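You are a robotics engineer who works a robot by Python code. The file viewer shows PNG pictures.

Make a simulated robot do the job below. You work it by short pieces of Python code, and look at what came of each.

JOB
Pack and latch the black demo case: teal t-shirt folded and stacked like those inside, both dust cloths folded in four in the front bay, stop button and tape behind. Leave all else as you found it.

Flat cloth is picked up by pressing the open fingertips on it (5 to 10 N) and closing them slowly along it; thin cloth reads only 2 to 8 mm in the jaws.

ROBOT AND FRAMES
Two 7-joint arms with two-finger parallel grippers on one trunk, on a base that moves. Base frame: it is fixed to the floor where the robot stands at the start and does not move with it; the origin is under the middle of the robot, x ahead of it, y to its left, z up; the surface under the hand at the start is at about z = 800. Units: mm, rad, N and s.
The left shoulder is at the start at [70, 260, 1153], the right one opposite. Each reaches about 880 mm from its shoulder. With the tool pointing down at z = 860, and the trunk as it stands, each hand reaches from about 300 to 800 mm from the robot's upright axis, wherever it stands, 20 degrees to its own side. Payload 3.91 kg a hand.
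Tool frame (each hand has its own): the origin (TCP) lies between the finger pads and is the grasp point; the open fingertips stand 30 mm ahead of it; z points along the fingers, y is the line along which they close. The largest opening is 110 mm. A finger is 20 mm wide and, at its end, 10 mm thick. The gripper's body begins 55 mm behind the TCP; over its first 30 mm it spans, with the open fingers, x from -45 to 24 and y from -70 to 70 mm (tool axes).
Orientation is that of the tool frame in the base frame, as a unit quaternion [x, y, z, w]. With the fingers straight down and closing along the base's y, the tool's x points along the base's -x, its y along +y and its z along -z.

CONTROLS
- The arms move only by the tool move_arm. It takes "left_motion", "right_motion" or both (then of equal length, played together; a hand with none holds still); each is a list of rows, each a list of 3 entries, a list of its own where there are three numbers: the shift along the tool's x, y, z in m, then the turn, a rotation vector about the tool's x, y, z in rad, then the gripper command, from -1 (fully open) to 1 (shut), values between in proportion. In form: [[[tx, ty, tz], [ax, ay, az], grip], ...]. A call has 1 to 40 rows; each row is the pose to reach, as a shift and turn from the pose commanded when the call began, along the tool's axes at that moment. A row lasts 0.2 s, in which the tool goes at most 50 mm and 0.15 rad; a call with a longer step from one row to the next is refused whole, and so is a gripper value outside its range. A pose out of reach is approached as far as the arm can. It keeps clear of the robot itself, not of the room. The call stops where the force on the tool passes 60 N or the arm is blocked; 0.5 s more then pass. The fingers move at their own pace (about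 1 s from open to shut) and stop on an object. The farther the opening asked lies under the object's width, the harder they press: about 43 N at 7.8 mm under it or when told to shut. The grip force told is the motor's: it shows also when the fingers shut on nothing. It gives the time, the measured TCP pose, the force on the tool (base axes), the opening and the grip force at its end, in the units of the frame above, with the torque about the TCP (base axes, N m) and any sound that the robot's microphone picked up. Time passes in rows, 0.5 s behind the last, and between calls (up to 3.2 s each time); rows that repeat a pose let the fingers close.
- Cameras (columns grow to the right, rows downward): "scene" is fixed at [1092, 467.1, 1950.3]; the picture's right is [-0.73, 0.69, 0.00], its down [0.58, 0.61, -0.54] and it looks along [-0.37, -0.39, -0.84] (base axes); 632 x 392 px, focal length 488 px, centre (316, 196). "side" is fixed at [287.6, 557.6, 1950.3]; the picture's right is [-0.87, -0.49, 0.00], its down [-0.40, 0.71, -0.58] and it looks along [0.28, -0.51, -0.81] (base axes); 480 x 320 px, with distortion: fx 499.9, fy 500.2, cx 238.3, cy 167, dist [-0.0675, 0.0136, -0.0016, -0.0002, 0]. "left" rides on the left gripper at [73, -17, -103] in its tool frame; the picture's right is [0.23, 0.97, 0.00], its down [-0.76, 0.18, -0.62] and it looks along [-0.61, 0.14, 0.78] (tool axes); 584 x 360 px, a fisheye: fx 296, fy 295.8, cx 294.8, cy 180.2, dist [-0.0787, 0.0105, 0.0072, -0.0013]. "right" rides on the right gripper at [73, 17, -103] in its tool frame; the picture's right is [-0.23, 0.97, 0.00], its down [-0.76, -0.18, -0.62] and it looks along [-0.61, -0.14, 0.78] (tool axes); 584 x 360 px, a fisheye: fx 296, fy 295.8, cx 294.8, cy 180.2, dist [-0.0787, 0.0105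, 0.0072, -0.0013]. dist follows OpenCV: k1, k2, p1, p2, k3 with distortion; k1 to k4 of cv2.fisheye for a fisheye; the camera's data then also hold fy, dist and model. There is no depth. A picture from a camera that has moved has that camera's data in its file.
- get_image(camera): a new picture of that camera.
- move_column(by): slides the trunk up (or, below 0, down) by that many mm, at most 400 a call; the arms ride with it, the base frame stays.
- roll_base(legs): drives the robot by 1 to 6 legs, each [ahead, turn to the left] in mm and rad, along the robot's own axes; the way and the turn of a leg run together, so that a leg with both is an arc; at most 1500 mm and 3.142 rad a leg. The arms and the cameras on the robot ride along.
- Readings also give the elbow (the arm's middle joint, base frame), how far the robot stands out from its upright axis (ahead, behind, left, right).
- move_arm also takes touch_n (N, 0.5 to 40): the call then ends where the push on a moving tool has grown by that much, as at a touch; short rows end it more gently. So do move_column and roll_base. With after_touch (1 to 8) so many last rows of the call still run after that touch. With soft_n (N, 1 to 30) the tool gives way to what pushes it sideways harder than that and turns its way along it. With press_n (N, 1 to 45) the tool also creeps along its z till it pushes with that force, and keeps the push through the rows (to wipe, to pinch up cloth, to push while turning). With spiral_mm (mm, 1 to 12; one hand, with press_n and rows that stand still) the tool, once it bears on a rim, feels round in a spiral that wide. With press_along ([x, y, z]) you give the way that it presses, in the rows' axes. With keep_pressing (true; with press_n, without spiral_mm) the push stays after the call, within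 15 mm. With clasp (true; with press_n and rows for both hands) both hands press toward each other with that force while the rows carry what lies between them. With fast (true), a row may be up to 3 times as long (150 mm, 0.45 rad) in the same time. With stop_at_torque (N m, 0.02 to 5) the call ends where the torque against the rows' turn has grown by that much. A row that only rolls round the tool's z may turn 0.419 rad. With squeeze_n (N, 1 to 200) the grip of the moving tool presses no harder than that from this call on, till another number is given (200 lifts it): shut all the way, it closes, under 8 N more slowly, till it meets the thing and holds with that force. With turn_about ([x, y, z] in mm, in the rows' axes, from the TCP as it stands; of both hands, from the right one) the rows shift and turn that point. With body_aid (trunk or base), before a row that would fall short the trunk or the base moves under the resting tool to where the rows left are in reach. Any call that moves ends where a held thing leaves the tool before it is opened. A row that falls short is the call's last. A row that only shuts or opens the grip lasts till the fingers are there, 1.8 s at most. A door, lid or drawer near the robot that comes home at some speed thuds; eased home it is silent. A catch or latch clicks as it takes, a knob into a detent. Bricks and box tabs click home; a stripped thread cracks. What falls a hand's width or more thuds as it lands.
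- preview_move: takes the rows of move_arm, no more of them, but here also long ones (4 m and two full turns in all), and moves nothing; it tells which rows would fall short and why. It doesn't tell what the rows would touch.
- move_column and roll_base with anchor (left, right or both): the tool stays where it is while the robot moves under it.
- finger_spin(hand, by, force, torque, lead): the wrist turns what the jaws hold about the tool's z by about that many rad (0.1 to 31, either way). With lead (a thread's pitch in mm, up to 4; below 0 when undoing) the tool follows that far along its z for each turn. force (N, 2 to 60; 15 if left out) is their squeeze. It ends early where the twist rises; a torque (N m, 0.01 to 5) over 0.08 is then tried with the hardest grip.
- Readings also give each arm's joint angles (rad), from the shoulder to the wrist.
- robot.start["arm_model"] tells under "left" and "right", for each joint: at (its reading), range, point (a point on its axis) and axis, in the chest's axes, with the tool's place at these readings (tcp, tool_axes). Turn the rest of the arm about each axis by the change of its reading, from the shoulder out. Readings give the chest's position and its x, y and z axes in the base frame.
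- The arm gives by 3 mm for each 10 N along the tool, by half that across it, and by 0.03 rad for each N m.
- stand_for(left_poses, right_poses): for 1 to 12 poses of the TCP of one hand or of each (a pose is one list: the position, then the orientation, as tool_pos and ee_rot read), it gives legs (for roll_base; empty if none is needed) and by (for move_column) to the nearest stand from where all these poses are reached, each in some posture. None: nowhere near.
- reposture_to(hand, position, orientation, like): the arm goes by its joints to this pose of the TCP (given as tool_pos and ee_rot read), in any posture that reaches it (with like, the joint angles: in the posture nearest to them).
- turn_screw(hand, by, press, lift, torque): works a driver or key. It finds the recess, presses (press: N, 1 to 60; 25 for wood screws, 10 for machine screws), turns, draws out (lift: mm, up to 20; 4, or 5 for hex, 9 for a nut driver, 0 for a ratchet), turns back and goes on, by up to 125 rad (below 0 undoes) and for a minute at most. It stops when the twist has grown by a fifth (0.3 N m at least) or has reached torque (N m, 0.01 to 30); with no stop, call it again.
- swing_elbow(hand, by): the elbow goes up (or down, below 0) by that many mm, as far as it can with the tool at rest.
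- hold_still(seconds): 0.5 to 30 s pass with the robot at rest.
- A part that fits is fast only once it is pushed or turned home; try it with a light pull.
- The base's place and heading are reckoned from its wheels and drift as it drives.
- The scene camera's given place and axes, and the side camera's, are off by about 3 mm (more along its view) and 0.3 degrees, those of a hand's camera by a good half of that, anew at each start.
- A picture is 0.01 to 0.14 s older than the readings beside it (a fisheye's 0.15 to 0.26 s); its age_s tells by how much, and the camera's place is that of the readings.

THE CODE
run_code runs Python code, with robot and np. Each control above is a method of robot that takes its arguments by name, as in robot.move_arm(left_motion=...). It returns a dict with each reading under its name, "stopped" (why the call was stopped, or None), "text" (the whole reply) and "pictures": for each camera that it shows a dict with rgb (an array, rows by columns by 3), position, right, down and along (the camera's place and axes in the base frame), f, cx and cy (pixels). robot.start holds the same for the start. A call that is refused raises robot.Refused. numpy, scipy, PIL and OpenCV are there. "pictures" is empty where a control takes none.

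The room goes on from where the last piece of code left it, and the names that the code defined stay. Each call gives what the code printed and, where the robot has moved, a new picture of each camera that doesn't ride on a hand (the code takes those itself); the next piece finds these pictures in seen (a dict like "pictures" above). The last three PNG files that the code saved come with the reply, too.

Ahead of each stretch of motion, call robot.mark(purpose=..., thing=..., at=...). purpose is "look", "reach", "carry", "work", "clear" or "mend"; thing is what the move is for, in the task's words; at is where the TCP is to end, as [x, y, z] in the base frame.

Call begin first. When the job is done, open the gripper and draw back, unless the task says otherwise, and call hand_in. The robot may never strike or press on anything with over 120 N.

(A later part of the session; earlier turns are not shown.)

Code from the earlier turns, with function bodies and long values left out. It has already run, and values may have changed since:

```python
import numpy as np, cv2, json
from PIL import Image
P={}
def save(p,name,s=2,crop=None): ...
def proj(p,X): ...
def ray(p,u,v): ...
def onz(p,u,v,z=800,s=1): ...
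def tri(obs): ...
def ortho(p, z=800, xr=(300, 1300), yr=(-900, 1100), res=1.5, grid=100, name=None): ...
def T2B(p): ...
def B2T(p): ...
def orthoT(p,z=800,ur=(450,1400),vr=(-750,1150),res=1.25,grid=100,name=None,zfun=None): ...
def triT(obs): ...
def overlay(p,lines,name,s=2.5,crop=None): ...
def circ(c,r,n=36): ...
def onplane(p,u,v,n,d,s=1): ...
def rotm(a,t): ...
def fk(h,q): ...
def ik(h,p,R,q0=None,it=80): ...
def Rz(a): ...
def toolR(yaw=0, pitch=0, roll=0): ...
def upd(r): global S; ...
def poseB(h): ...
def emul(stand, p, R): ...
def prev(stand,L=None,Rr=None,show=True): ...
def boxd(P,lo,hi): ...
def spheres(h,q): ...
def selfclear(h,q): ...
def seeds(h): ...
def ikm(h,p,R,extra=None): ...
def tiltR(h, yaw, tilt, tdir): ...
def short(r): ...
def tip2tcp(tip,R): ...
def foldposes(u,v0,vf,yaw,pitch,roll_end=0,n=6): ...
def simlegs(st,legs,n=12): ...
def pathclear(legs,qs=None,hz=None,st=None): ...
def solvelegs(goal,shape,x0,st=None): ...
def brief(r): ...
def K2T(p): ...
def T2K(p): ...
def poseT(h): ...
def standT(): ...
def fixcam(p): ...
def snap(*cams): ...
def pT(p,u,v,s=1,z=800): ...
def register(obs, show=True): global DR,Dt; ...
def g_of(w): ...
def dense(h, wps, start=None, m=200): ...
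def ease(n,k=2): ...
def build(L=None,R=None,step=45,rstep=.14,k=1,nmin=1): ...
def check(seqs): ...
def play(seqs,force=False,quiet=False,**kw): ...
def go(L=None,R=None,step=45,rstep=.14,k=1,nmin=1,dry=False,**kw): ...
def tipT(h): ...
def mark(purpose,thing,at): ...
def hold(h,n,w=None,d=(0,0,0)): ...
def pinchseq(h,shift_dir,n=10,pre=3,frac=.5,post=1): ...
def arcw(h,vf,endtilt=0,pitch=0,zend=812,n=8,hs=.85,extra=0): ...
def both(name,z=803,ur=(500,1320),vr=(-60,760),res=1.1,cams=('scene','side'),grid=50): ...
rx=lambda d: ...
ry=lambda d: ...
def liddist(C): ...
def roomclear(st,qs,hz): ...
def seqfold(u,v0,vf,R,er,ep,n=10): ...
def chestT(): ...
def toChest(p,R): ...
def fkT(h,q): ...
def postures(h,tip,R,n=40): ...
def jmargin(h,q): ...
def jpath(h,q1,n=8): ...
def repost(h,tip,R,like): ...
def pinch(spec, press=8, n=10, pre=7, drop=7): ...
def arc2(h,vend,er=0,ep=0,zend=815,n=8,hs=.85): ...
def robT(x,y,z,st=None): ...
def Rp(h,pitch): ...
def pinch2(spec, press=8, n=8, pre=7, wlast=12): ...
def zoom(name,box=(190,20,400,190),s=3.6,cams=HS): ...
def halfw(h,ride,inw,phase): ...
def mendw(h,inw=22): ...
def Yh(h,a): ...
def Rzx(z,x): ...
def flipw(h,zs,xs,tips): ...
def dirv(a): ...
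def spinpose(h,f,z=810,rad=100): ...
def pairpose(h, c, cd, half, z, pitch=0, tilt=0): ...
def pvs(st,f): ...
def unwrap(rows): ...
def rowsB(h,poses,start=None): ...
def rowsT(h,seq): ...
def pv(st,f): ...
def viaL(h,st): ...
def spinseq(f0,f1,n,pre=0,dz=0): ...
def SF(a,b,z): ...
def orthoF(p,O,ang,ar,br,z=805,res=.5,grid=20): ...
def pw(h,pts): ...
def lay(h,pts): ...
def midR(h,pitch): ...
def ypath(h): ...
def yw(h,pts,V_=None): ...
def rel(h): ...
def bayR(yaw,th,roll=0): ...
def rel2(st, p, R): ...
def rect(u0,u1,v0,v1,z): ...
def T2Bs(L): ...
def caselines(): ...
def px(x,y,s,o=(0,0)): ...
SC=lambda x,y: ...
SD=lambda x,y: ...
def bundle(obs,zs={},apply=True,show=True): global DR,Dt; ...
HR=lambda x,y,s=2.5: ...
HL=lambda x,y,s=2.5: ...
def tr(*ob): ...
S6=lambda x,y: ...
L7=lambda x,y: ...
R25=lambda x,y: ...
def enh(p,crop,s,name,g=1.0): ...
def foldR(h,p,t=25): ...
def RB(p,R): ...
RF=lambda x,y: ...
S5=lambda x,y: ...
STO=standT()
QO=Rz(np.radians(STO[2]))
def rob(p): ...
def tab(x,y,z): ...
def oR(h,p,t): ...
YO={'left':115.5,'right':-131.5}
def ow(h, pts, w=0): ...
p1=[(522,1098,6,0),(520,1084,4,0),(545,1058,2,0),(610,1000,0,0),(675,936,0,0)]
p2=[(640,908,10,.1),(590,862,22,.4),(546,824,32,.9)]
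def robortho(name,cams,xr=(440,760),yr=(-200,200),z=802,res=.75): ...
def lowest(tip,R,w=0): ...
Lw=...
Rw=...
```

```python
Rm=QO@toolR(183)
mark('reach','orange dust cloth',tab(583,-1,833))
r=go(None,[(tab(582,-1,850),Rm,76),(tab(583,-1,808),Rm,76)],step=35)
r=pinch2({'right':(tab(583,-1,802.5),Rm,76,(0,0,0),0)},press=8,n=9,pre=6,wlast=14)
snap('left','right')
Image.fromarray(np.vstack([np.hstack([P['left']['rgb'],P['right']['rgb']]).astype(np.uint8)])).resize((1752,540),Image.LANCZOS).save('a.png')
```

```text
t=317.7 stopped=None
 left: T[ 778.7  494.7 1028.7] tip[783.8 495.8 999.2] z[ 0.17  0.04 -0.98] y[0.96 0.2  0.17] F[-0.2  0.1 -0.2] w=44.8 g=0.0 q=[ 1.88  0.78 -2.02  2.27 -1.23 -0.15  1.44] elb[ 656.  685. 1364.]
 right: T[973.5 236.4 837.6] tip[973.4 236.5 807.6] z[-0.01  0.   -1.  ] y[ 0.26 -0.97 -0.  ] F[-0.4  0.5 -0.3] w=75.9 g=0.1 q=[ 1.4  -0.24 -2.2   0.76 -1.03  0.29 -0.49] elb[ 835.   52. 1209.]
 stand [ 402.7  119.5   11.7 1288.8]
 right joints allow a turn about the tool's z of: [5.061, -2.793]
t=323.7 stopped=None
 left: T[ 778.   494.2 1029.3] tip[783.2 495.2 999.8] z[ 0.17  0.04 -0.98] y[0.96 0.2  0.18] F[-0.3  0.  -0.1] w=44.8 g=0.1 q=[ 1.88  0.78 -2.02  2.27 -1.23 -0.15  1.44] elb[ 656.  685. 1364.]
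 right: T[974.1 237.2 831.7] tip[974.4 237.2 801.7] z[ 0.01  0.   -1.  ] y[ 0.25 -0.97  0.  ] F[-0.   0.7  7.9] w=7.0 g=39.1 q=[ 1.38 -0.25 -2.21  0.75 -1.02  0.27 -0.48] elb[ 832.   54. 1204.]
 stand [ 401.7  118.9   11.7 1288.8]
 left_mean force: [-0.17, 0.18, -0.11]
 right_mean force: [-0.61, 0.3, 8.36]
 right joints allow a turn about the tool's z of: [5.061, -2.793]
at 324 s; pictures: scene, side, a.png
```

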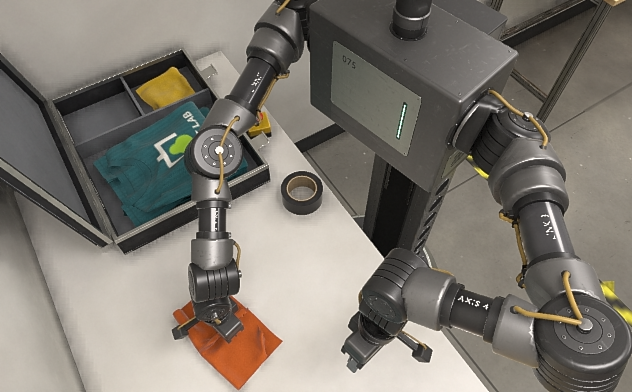

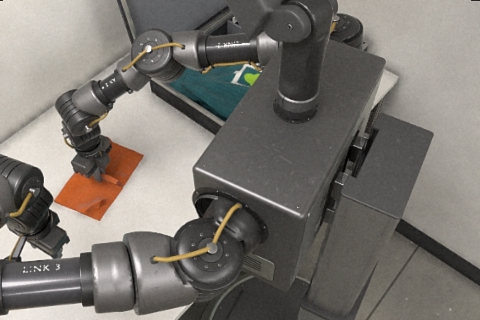

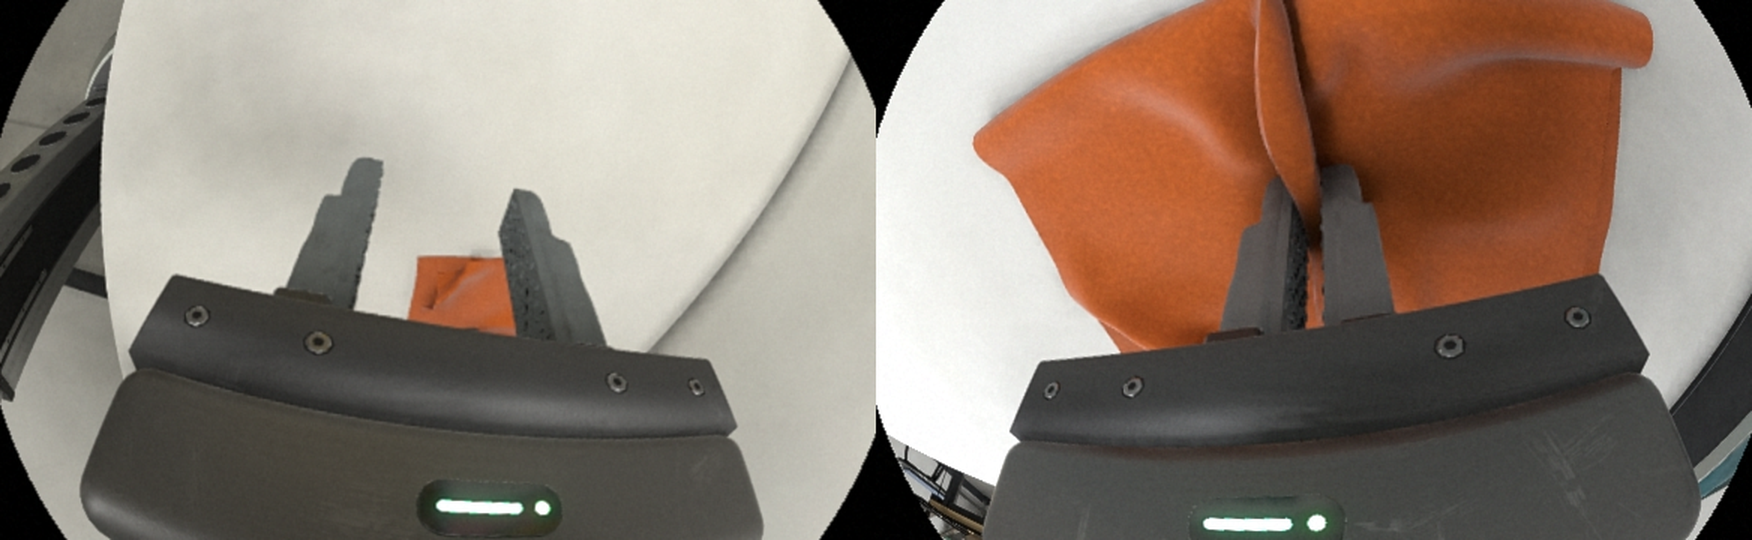

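```python
save(P['right'],'c.png',5,crop=(220,0,380,230))
mark('work','orange dust cloth',tab(583,-1,1020))
r=go(None,[(tab(583,-1,990),Rm,0)],step=22)
snap('scene','side','left','right')
Image.fromarray(np.vstack([np.hstack([P['left']['rgb'],P['right']['rgb']]).astype(np.uint8)])).resize((1752,540),Image.LANCZOS).save('a.png')
Image.fromarray(np.hstack([cv2.resize(np.ascontiguousarray(P['side']['rgb'][110:220,40:150]),(770,770),interpolation=cv2.INTER_CUBIC),cv2.resize(np.ascontiguousarray(P['scene']['rgb'][270:380,160:270]),(770,770),interpolation=cv2.INTER_CUBIC)]).astype(np.uint8)).save('b.png')
```

```text
t=326.1 stopped=None
 left: T[ 778.5  494.6 1028.8] tip[783.6 495.7 999.3] z[ 0.17  0.04 -0.98] y[0.96 0.2  0.17] F[-0.3  0.   0. ] w=44.8 g=0.1 q=[ 1.88  0.78 -2.02  2.27 -1.23 -0.15  1.44] elb[ 656.  685. 1364.]
 right: T[ 973.8  237.  1016.4] tip[973.8 236.9 986.4] z[-0. -0. -1.] y[ 0.25 -0.97  0.  ] F[-0.5  0.3 -0.4] w=6.8 g=37.9 q=[ 1.73 -0.13 -1.98  1.1  -1.26  0.33 -0.38] elb[ 856.   17. 1337.]
 stand [ 402.5  119.5   11.7 1288.7]
 right joints allow a turn about the tool's z of: [3.491, -2.967]
at 328 s; pictures: scene, side, c.png, a.png, b.png
```

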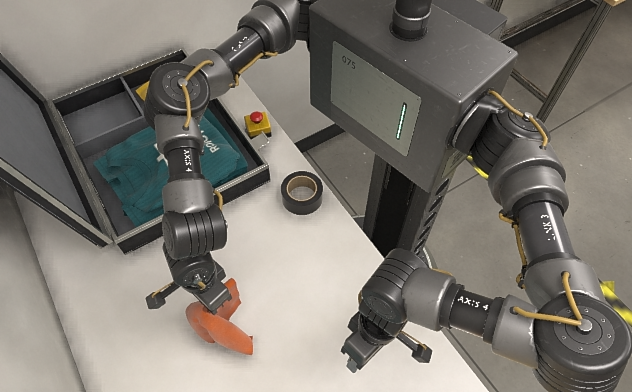

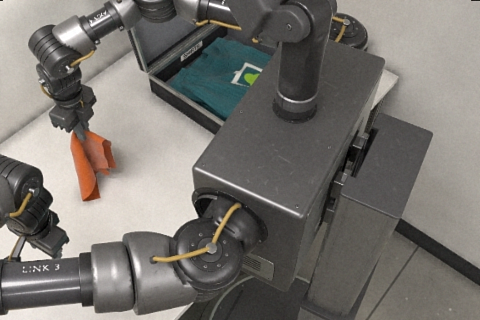

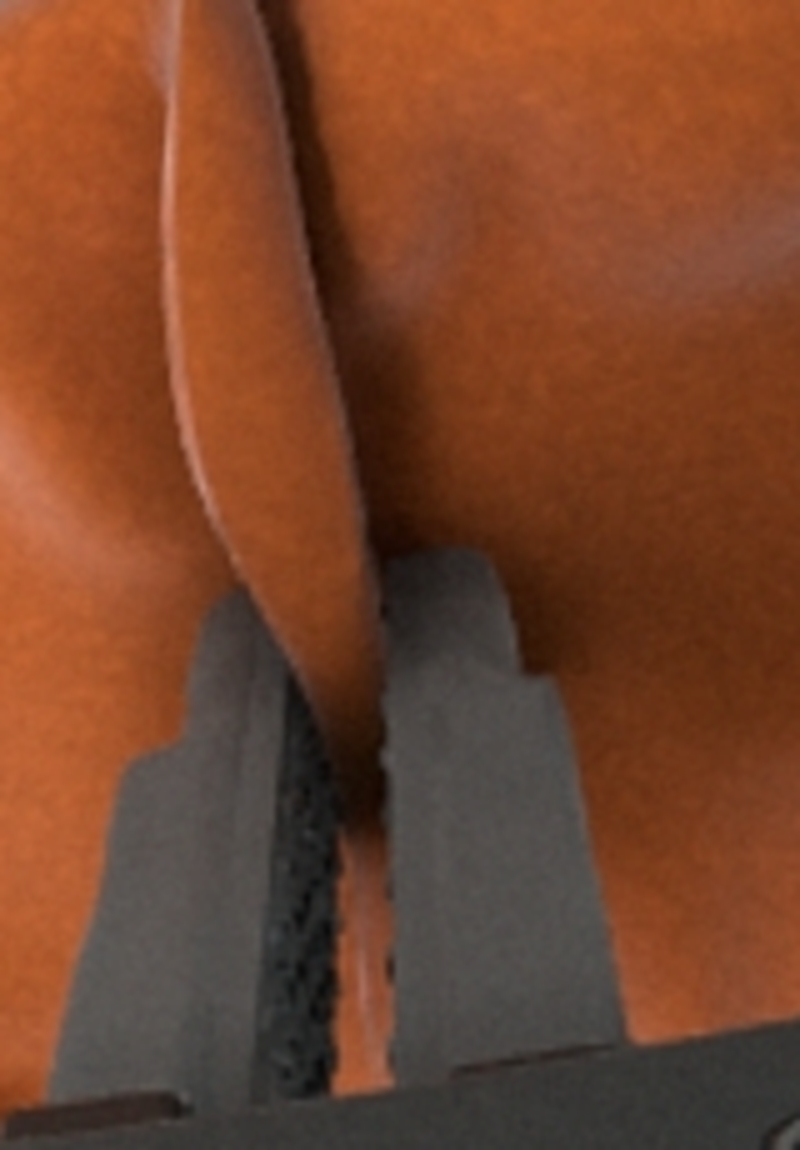

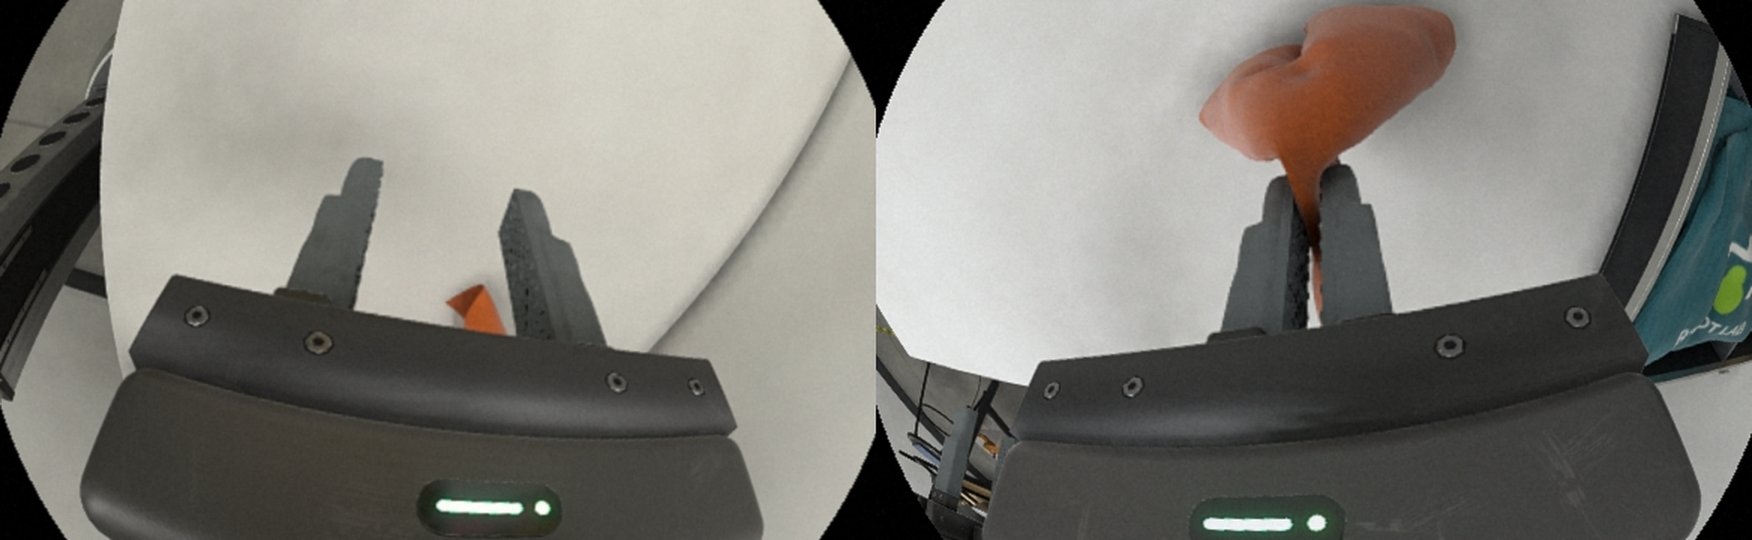

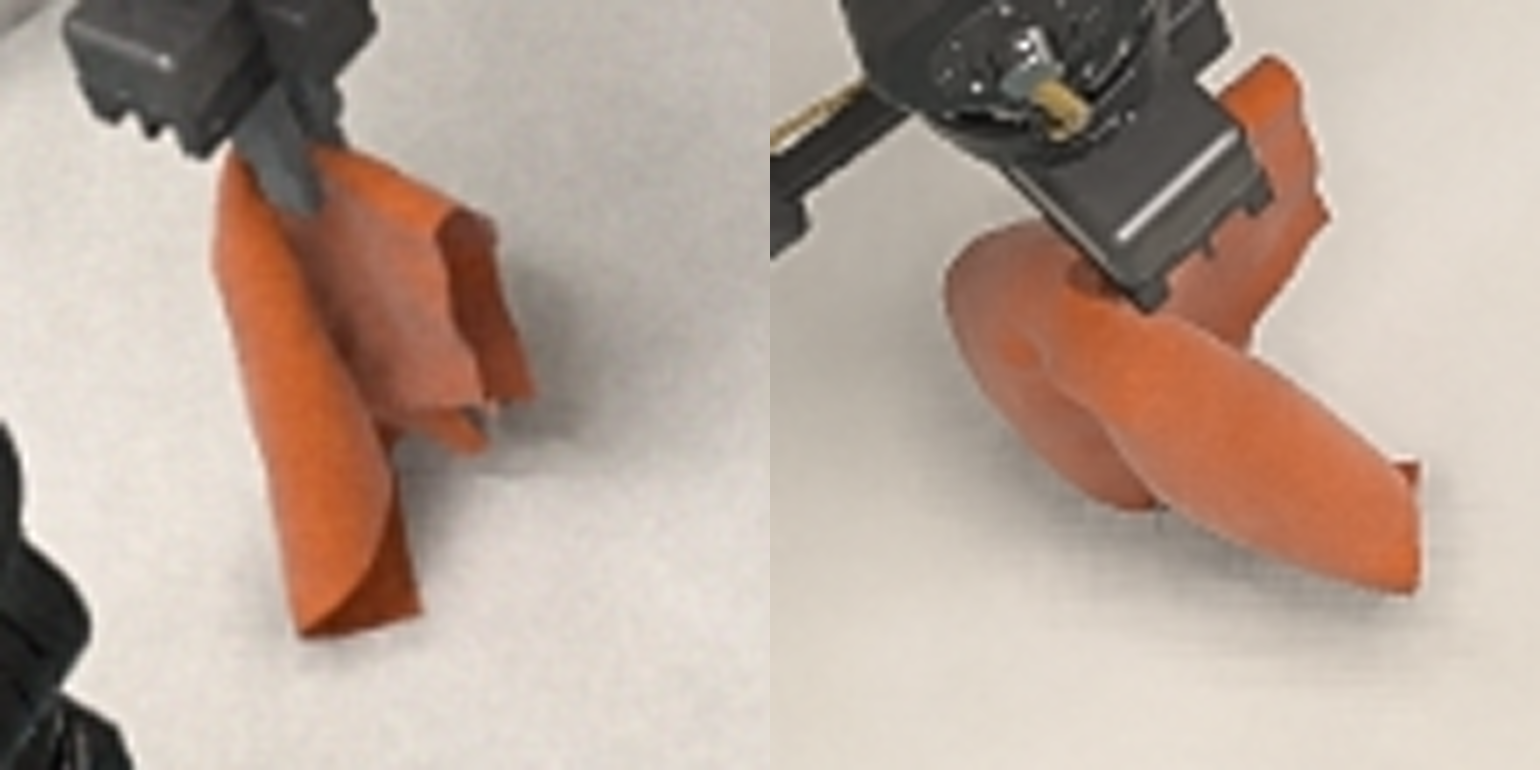

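```python
SDc=lambda x,y:(P['side'],px(x,y,7,(40,110)));SCc=lambda x,y:(P['scene'],px(x-770,y,7,(160,270)))
g=tipT('right')
for nm,ob in {'low fold':[SDc(302,637),SCc(1412,592),(P['left'],px(485,286,1.5))],'low corner':[SDc(422,612),SCc(1418,464),(P['left'],px(447,301,1.5))],'foldend':[SDc(470,212),SCc(1272,58)],'c1':[SDc(485,403),SCc(1330,213)],'c2':[SDc(533,398),SCc(1330,213)],'c3':[SDc(478,452),SCc(1140,508)]}.items():
    X,e=tr(*ob);print(nm,rob(X).round(),e,round(np.linalg.norm(X-g)))
enh(P['right'],(200,0,400,130),7,'a.png',.8)
enh(P['side'],(55,120,135,210),12,'b.png',.7)
```

```text
low fold [576.  93. 813.] [2.8, 2.0, 1.5] 197
low corner [547.  59. 804.] [2.4, 1.9, 1.9] 195
foldend [522.  -5. 997.] [1.9, 1.9] 63
c1 [526.  10. 902.] [4.4, 4.4] 102
c2 [523.  -3. 883.] [1.2, 1.2] 120
c3 [617. -33. 732.] [10.0, 10.0] 258
at 328 s; pictures: a.png, b.png
```

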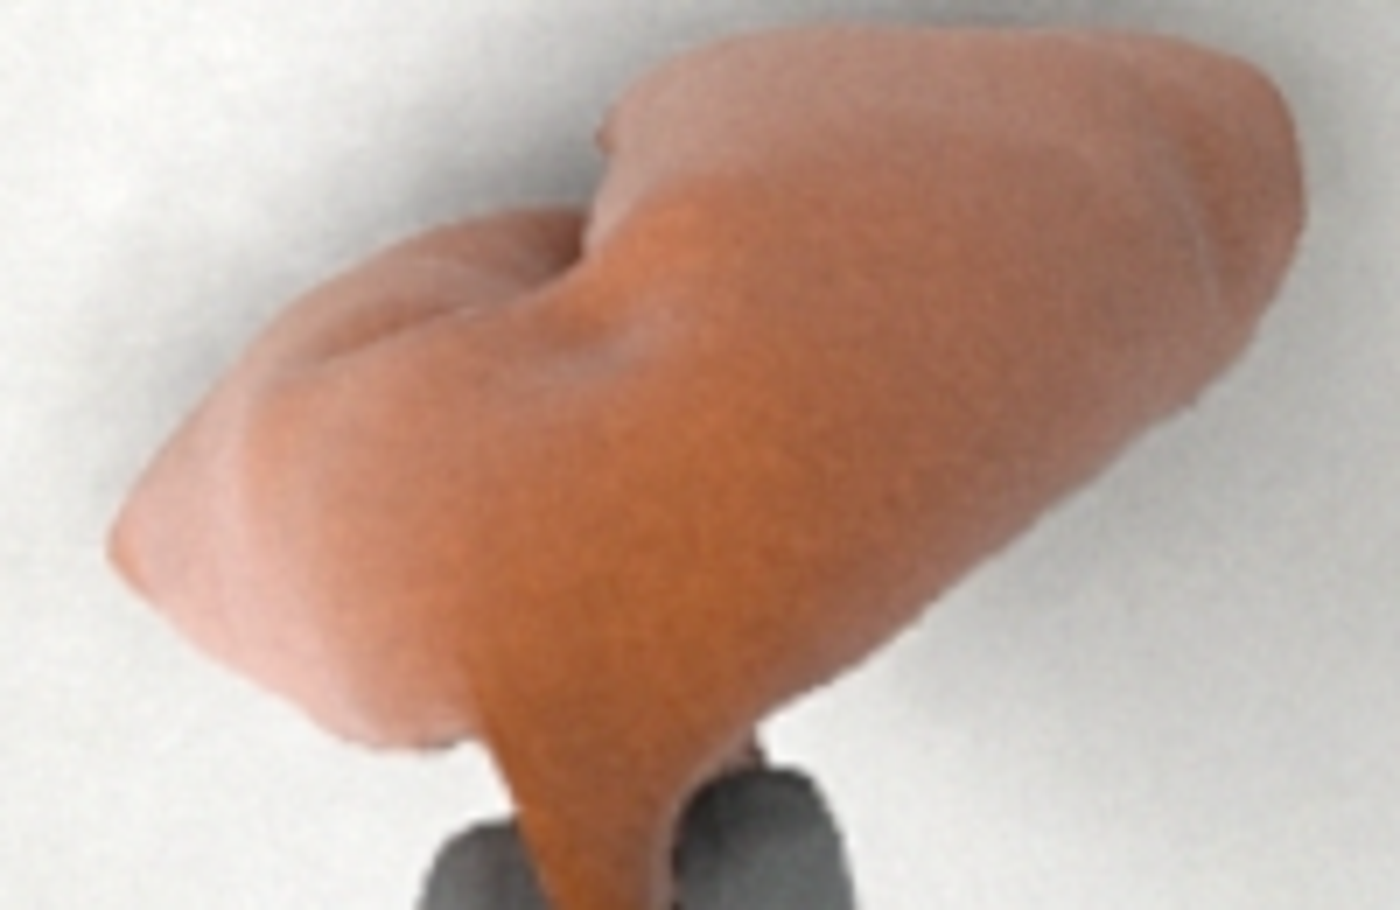

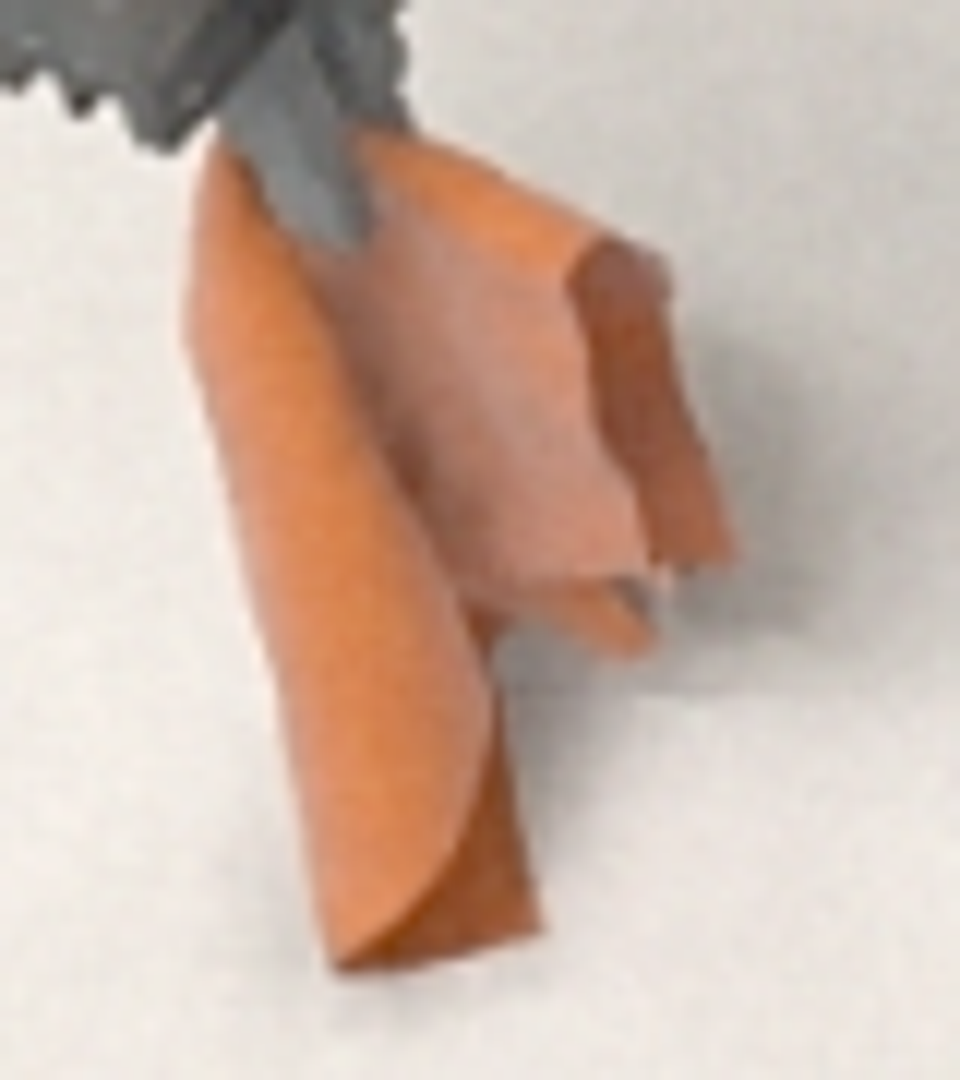

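```python
RgL=QO@toolR(-45,72)
Lw=[(tab(462,230,1010),QO@toolR(-65,40),40),(tab(475,160,1015),RgL,36)]
Rw=[(tab(600,-8,1100),QO@ry(5)@toolR(183),0),(tab(615,-10,1205),QO@ry(12)@toolR(183),0)]
s=go(Lw,Rw,step=30,k=2,dry=True)
mark('mend','orange dust cloth',tab(560,60,980))
r=go(Lw,Rw,step=30,k=2)
snap('scene','side','left','right')
def flip(p,name,g=.75): Image.fromarray((255*(np.asarray(p['rgb'])[::-1,::-1]/255.)**g).astype(np.uint8)).resize((1460,900),Image.LANCZOS).save(name)
flip(P['left'],'a.png')
enh(P['side'],(0,40,150,220),6,'b.png',.7)
enh(P['scene'],(120,240,290,392),6,'c.png',.7)
```

```text
13 every row is in reach
t=333.4 stopped=None
 left: T[ 811.6  388.3 1024.3] tip[ 835.4  372.7 1015. ] z[ 0.8  -0.52 -0.31] y[0.55 0.84 0.  ] F[ 0.  -0.6 -0.3] w=35.6 g=0.1 q=[ 1.04  1.1  -1.86  2.34  0.38 -0.45  0.96] elb[ 534.  742. 1182.]
 right: T[1001.9  232.7 1234.2] tip[1008.   233.9 1204.8] z[ 0.2   0.04 -0.98] y[ 0.25 -0.97  0.01] F[-0.9  0.5 -0.2] w=6.8 g=37.0 q=[ 2.18 -0.12 -2.05  1.15 -1.25  0.58 -0.36] elb[ 802.    4. 1492.]
 stand [ 402.5  119.5   11.7 1288.7]
 left joints allow a turn about the tool's z of: [3.84, -1.92]
 right joints allow a turn about the tool's z of: [3.491, -2.967]
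at 334 s; pictures: scene, side, a.png, b.png, c.png
```

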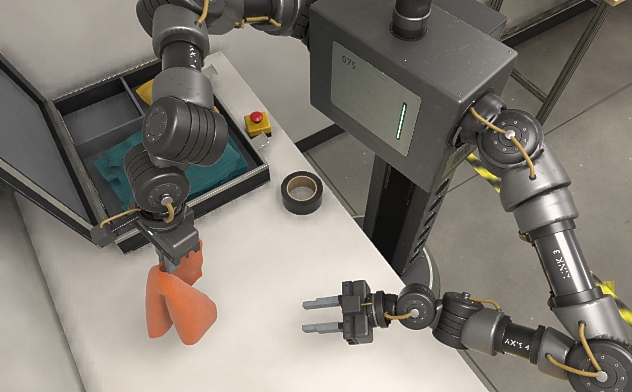

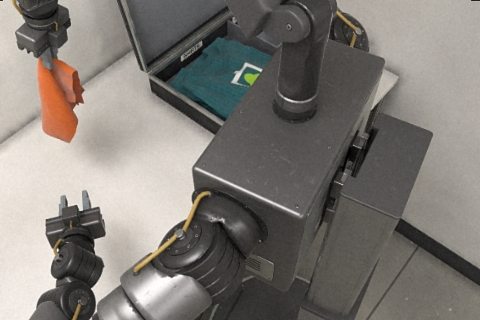

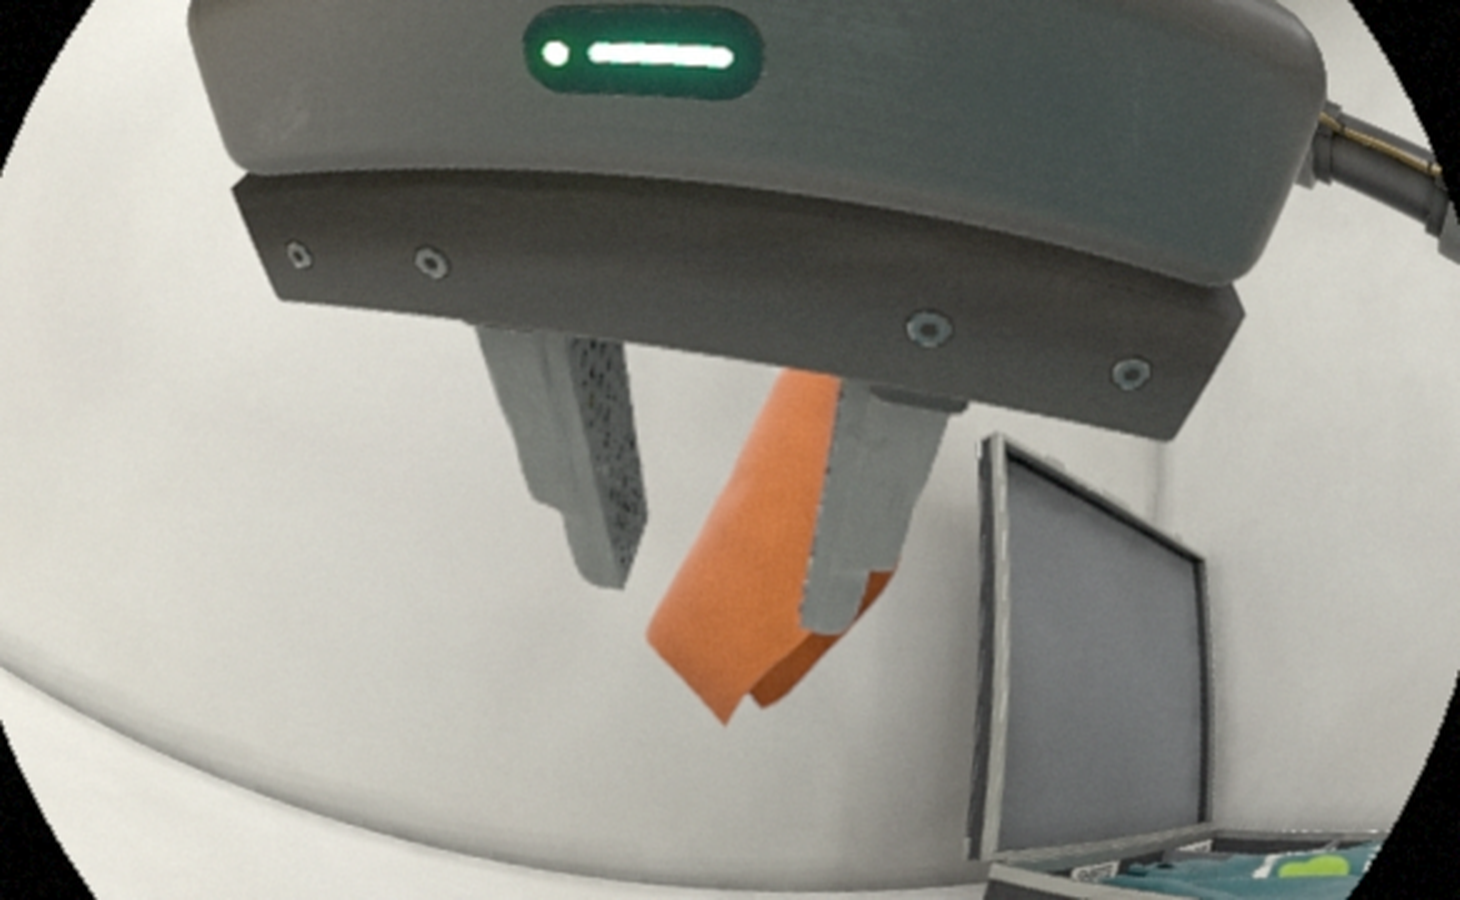

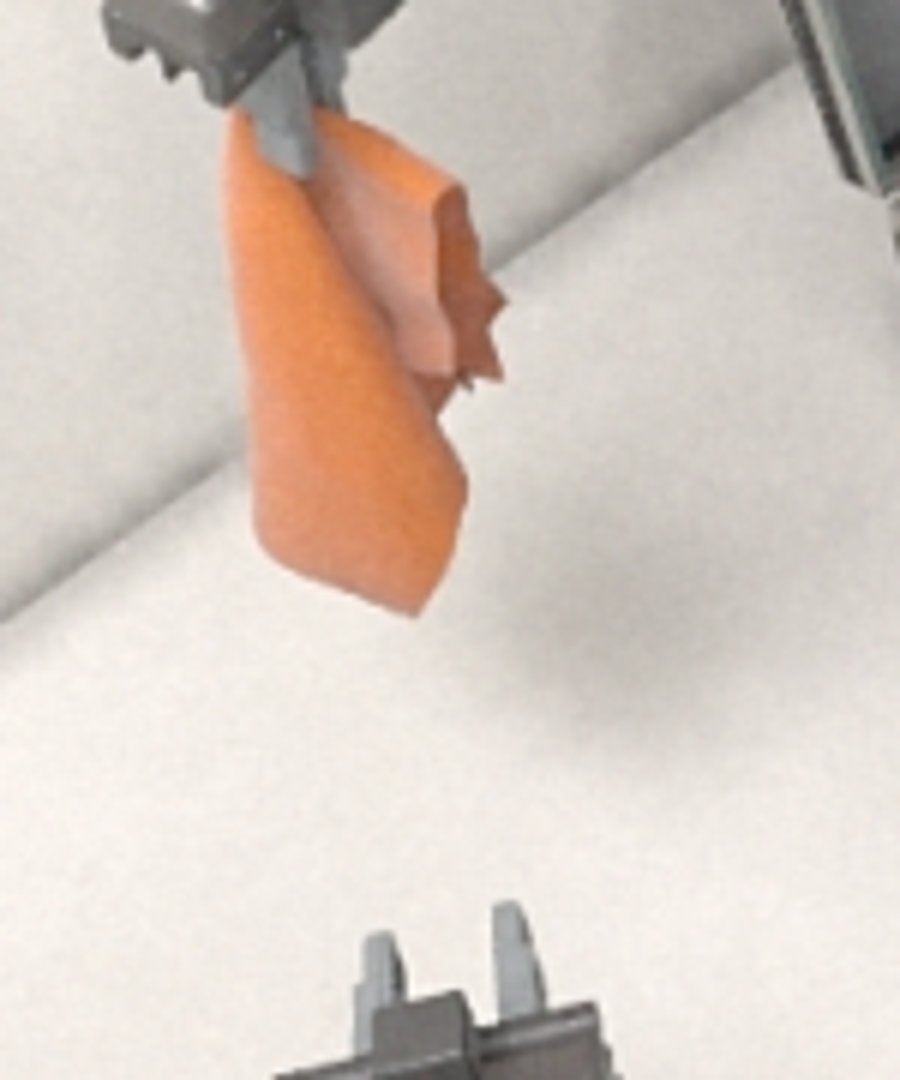

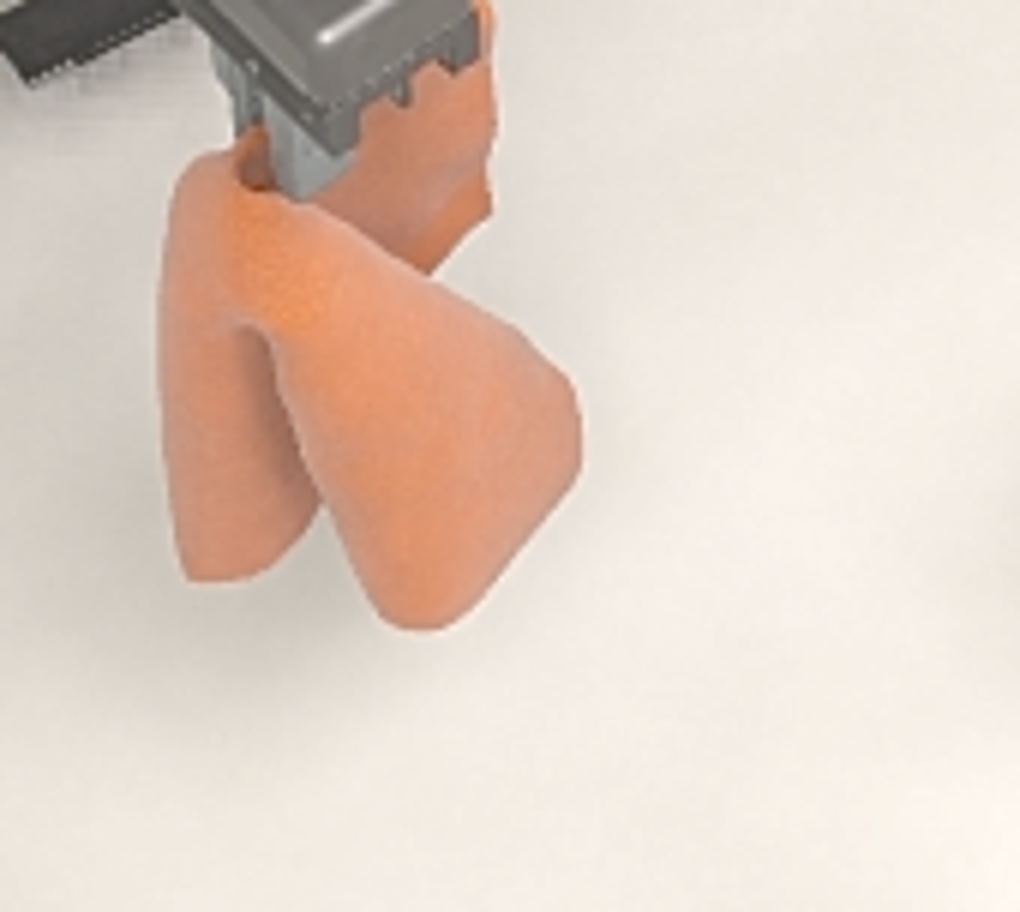

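```python
LF=lambda x,y:(P['left'],px(1459-x,899-y,2.5))
SDc=lambda x,y:(P['side'],px(x,y,6,(0,40)));SCc=lambda x,y:(P['scene'],px(x,y,6,(120,240)))
g=tipT('right');K={}
for nm,ob in {'K':[LF(726,725),SDc(416,617)],'fl1':[LF(647,636),SDc(258,540),SCc(420,628)],'fl2':[SDc(468,485),SCc(582,440)],'K2':[LF(764,708),SCc(190,580)],'c1':[SDc(455,373),SCc(490,213)],'Ltip':[SDc(442,916),(P['scene'],np.array([302.5,317]))]}.items():
    X,e=tr(*ob);K[nm]=X;print(nm,rob(X).round(),e,round(np.linalg.norm(X-g)))
print(rob(tipT('left')))
n=np.cross(K['fl1']-K['K'],K['fl2']-K['K']);n/=np.linalg.norm(n);print(QO.T@n)
```

```text
K [611.  35. 978.] [3.6, 3.6] 232
fl1 [ 668.   50. 1012.] [4.5, 5.1, 0.7] 208
fl2 [ 590.   26. 1038.] [19.9, 19.9] 172
K2 [697. -46. 983.] [21.5, 21.5] 239
c1 [ 577.    0. 1111.] [1.5, 1.5] 102
Ltip [ 479.  166. 1025.] [0.4, 0.4] 287
[ 475.27890577  160.1714502  1014.97419686]
[ 0.27790288 -0.95964013 -0.04313722]
at 334 s; pictures: none, as the robot has not moved
```

```python
Lw=[(tab(538,103,1046),QO@toolR(-44,84),26)]
Rw=[(tab(640,-10,1125),QO@Rz(np.radians(-47))@ry(12)@toolR(183),0)]
r=go(Lw,Rw,step=20,rstep=.1,k=2)
snap('scene','side','left','right')
flip(P['left'],'a.png')
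enh(P['side'],(0,70,150,250),6,'b.png',.7)
enh(P['scene'],(120,240,290,392),6,'c.png',.7)
```

```text
t=336.7 stopped=None
 left: T[ 883.2  345.6 1049. ] tip[ 908.4  329.7 1045.7] z[ 0.84 -0.53 -0.11] y[ 0.53  0.85 -0.  ] F[ 0.3 -0.7 -0.7] w=26.7 g=0.0 q=[ 1.    0.89 -1.76  2.17  0.54 -0.41  0.91] elb[ 592.  701. 1142.]
 right: T[1026.5  243.6 1154. ] tip[1031.4  240.1 1124.6] z[ 0.16 -0.12 -0.98] y[-0.53 -0.85  0.01] F[-0.3  0.7 -0.2] w=2.4 g=19.4 q=[ 2.02 -0.34 -2.31  0.82 -1.27  0.72  0.3 ] elb[ 800.   82. 1421.]
 stand [ 402.6  119.4   11.7 1289.4]
 left joints allow a turn about the tool's z of: [3.84, -2.094]
 right joints allow a turn about the tool's z of: [2.793, -1.047]
at 339 s; pictures: scene, side, a.png, b.png, c.png
```

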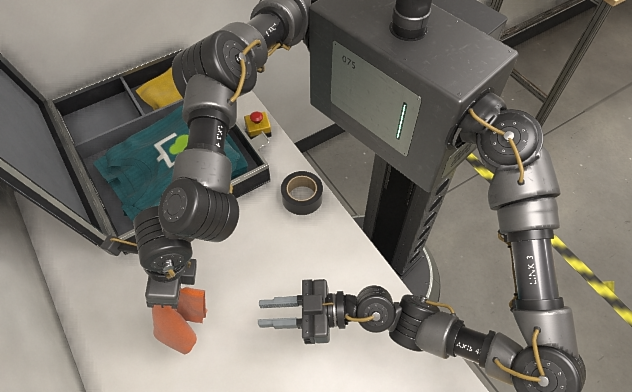

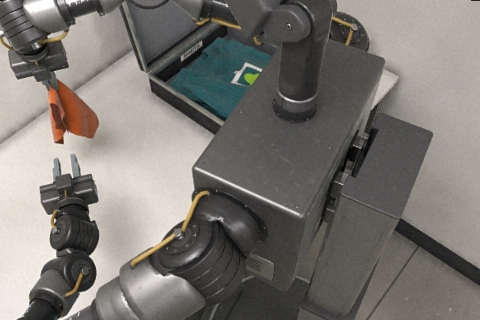

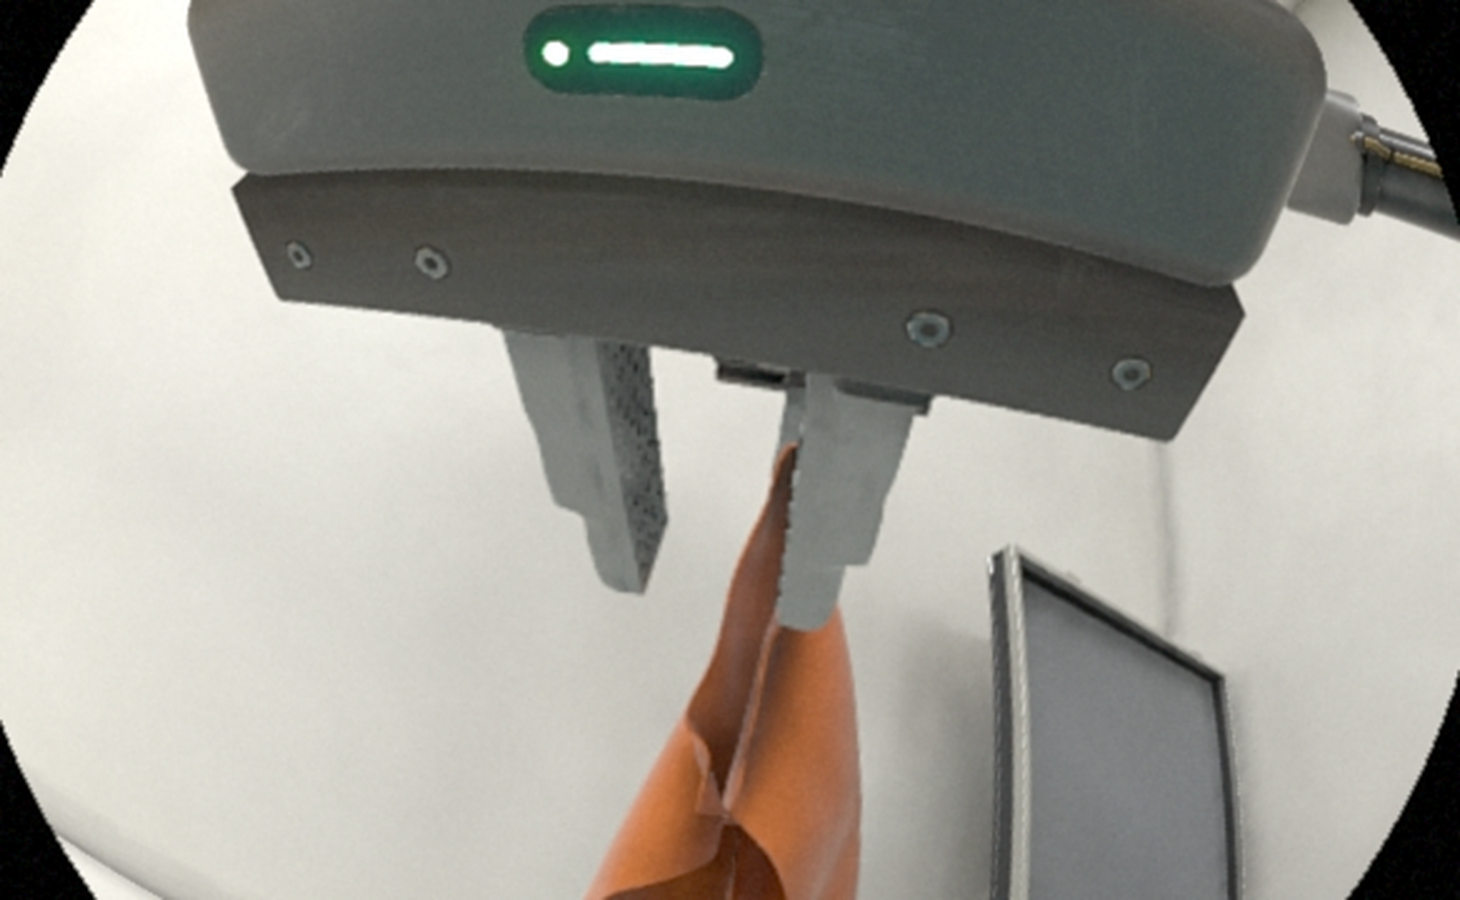

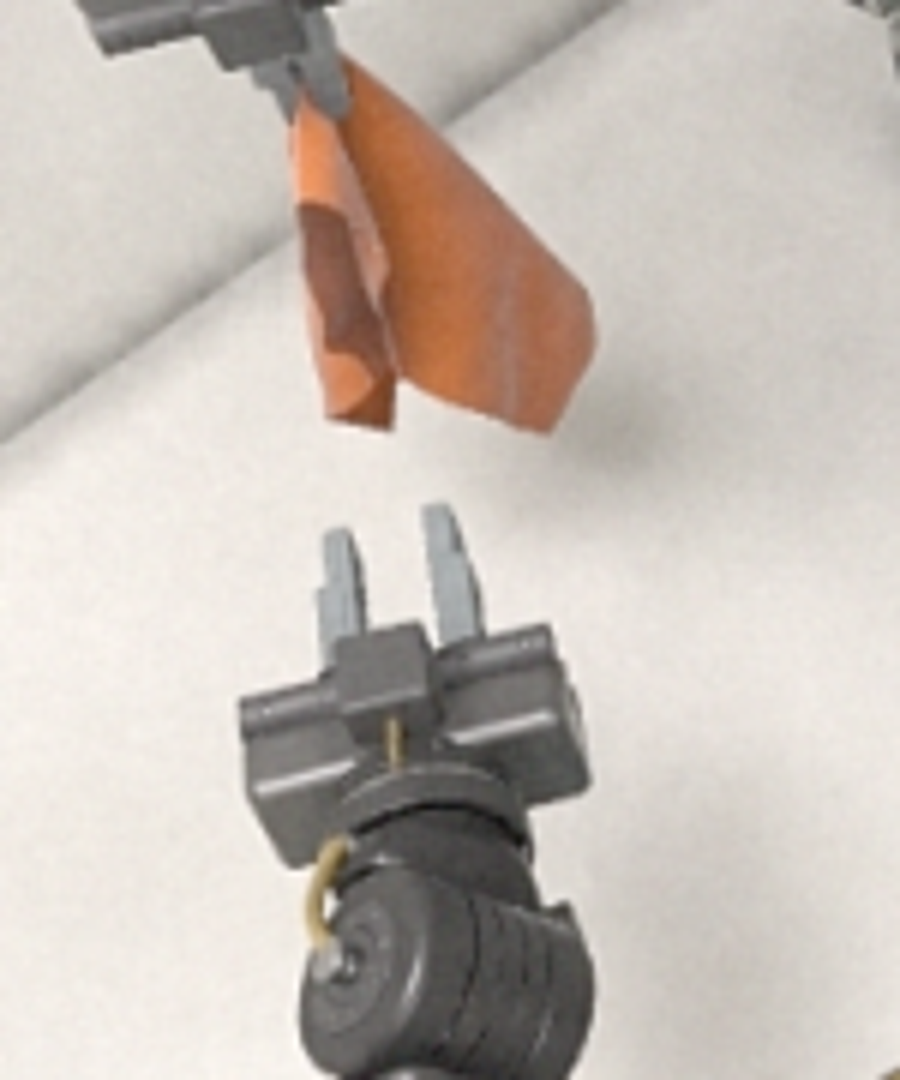

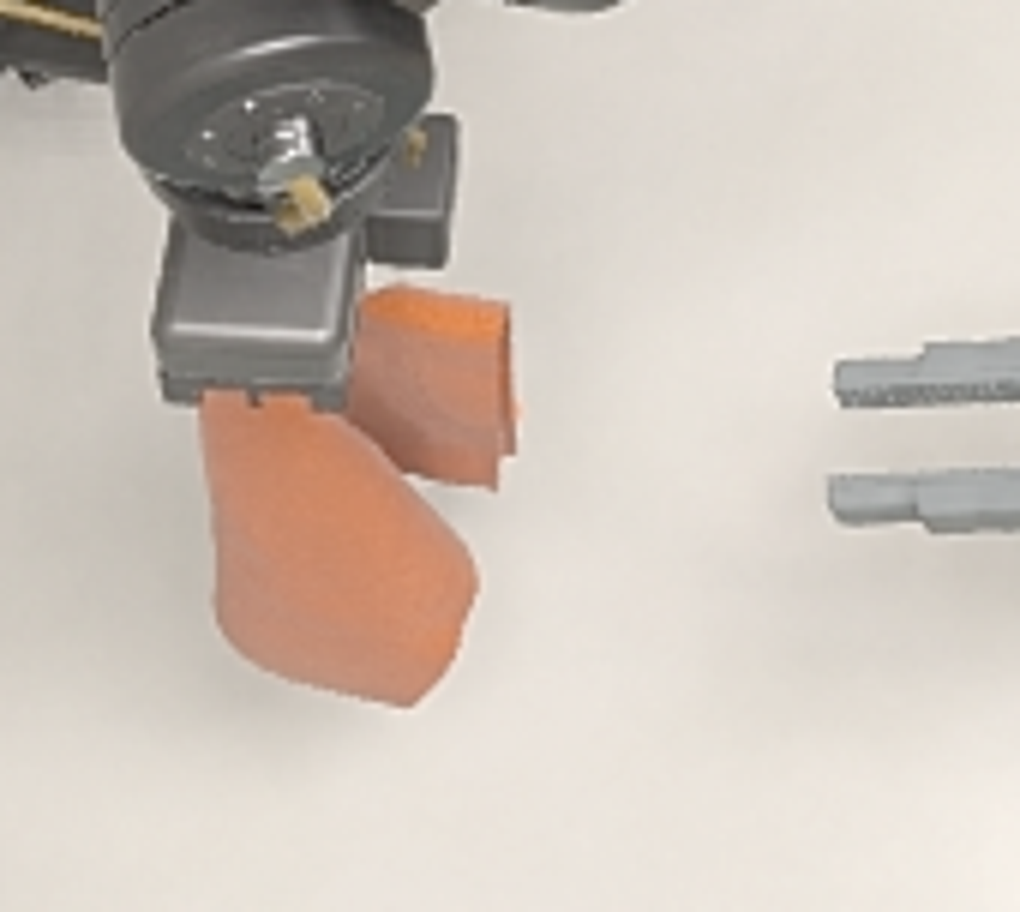

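```python
SDc=lambda x,y:(P['side'],px(x,y,6,(0,70)))
pl,Rl=poseT('left');tipl=tipT('left')
# offsets of the fixed cameras at the left fingertips
f=[tipl+s_*(26.7/2+5)*Rl[:,1]-10*Rl[:,0] for s_ in(1,-1)]
print([((proj(P['side'],T2B(x))-[0,70]+.5)*6-.5).round() for x in f],[((proj(P['scene'],T2B(x))-[120,240]+.5)*6-.5).round() for x in f])
for nm,ob in {'c1':[LF(688,718),SCc(497,490)],'c1s':[LF(688,718),SDc(330,350)],'c2':[LF(725,810),SCc(515,455)],'c2s':[LF(725,810),SDc(392,372)],'top':[LF(790,445),SCc(505,305)]}.items():
    X,e=tr(*ob);print(nm,rob(X).round(),e,'tool',(Rl.T@(X-tipl)).round(1),round(np.linalg.norm(X-tipT('right'))))
a=np.asarray(P['left']['rgb'])[::-1,::-1][230:360,240:360].astype(float)
Image.fromarray((255*(a/255)**.8).astype(np.uint8)).resize((960,1040),Image.BICUBIC).save('a.png')
enh(P['side'],(35,85,85,150),16,'b.png',.8)
```

```text
[array([355., 515.]), array([452., 490.])] [array([817., 479.]), array([824., 367.])]
c1 [ 623.   38. 1032.] [0.3, 0.3] tool [  2.2  12.3 107.4] 106
c1s [ 628.   41. 1033.] [5.7, 5.7] tool [  1.2  17.9 108.6] 106
c2 [ 610.   22. 1003.] [0.7, 0.7] tool [ 30.4  -8.1 112.4] 129
c2s [ 619.   24. 1004.] [6.5, 6.5] tool [ 28.8  -0.8 117.5] 126
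top [ 597.   40. 1135.] [3.3, 3.3] tool [-98.2  -5.   76.5] 66
at 339 s; pictures: a.png, b.png
```

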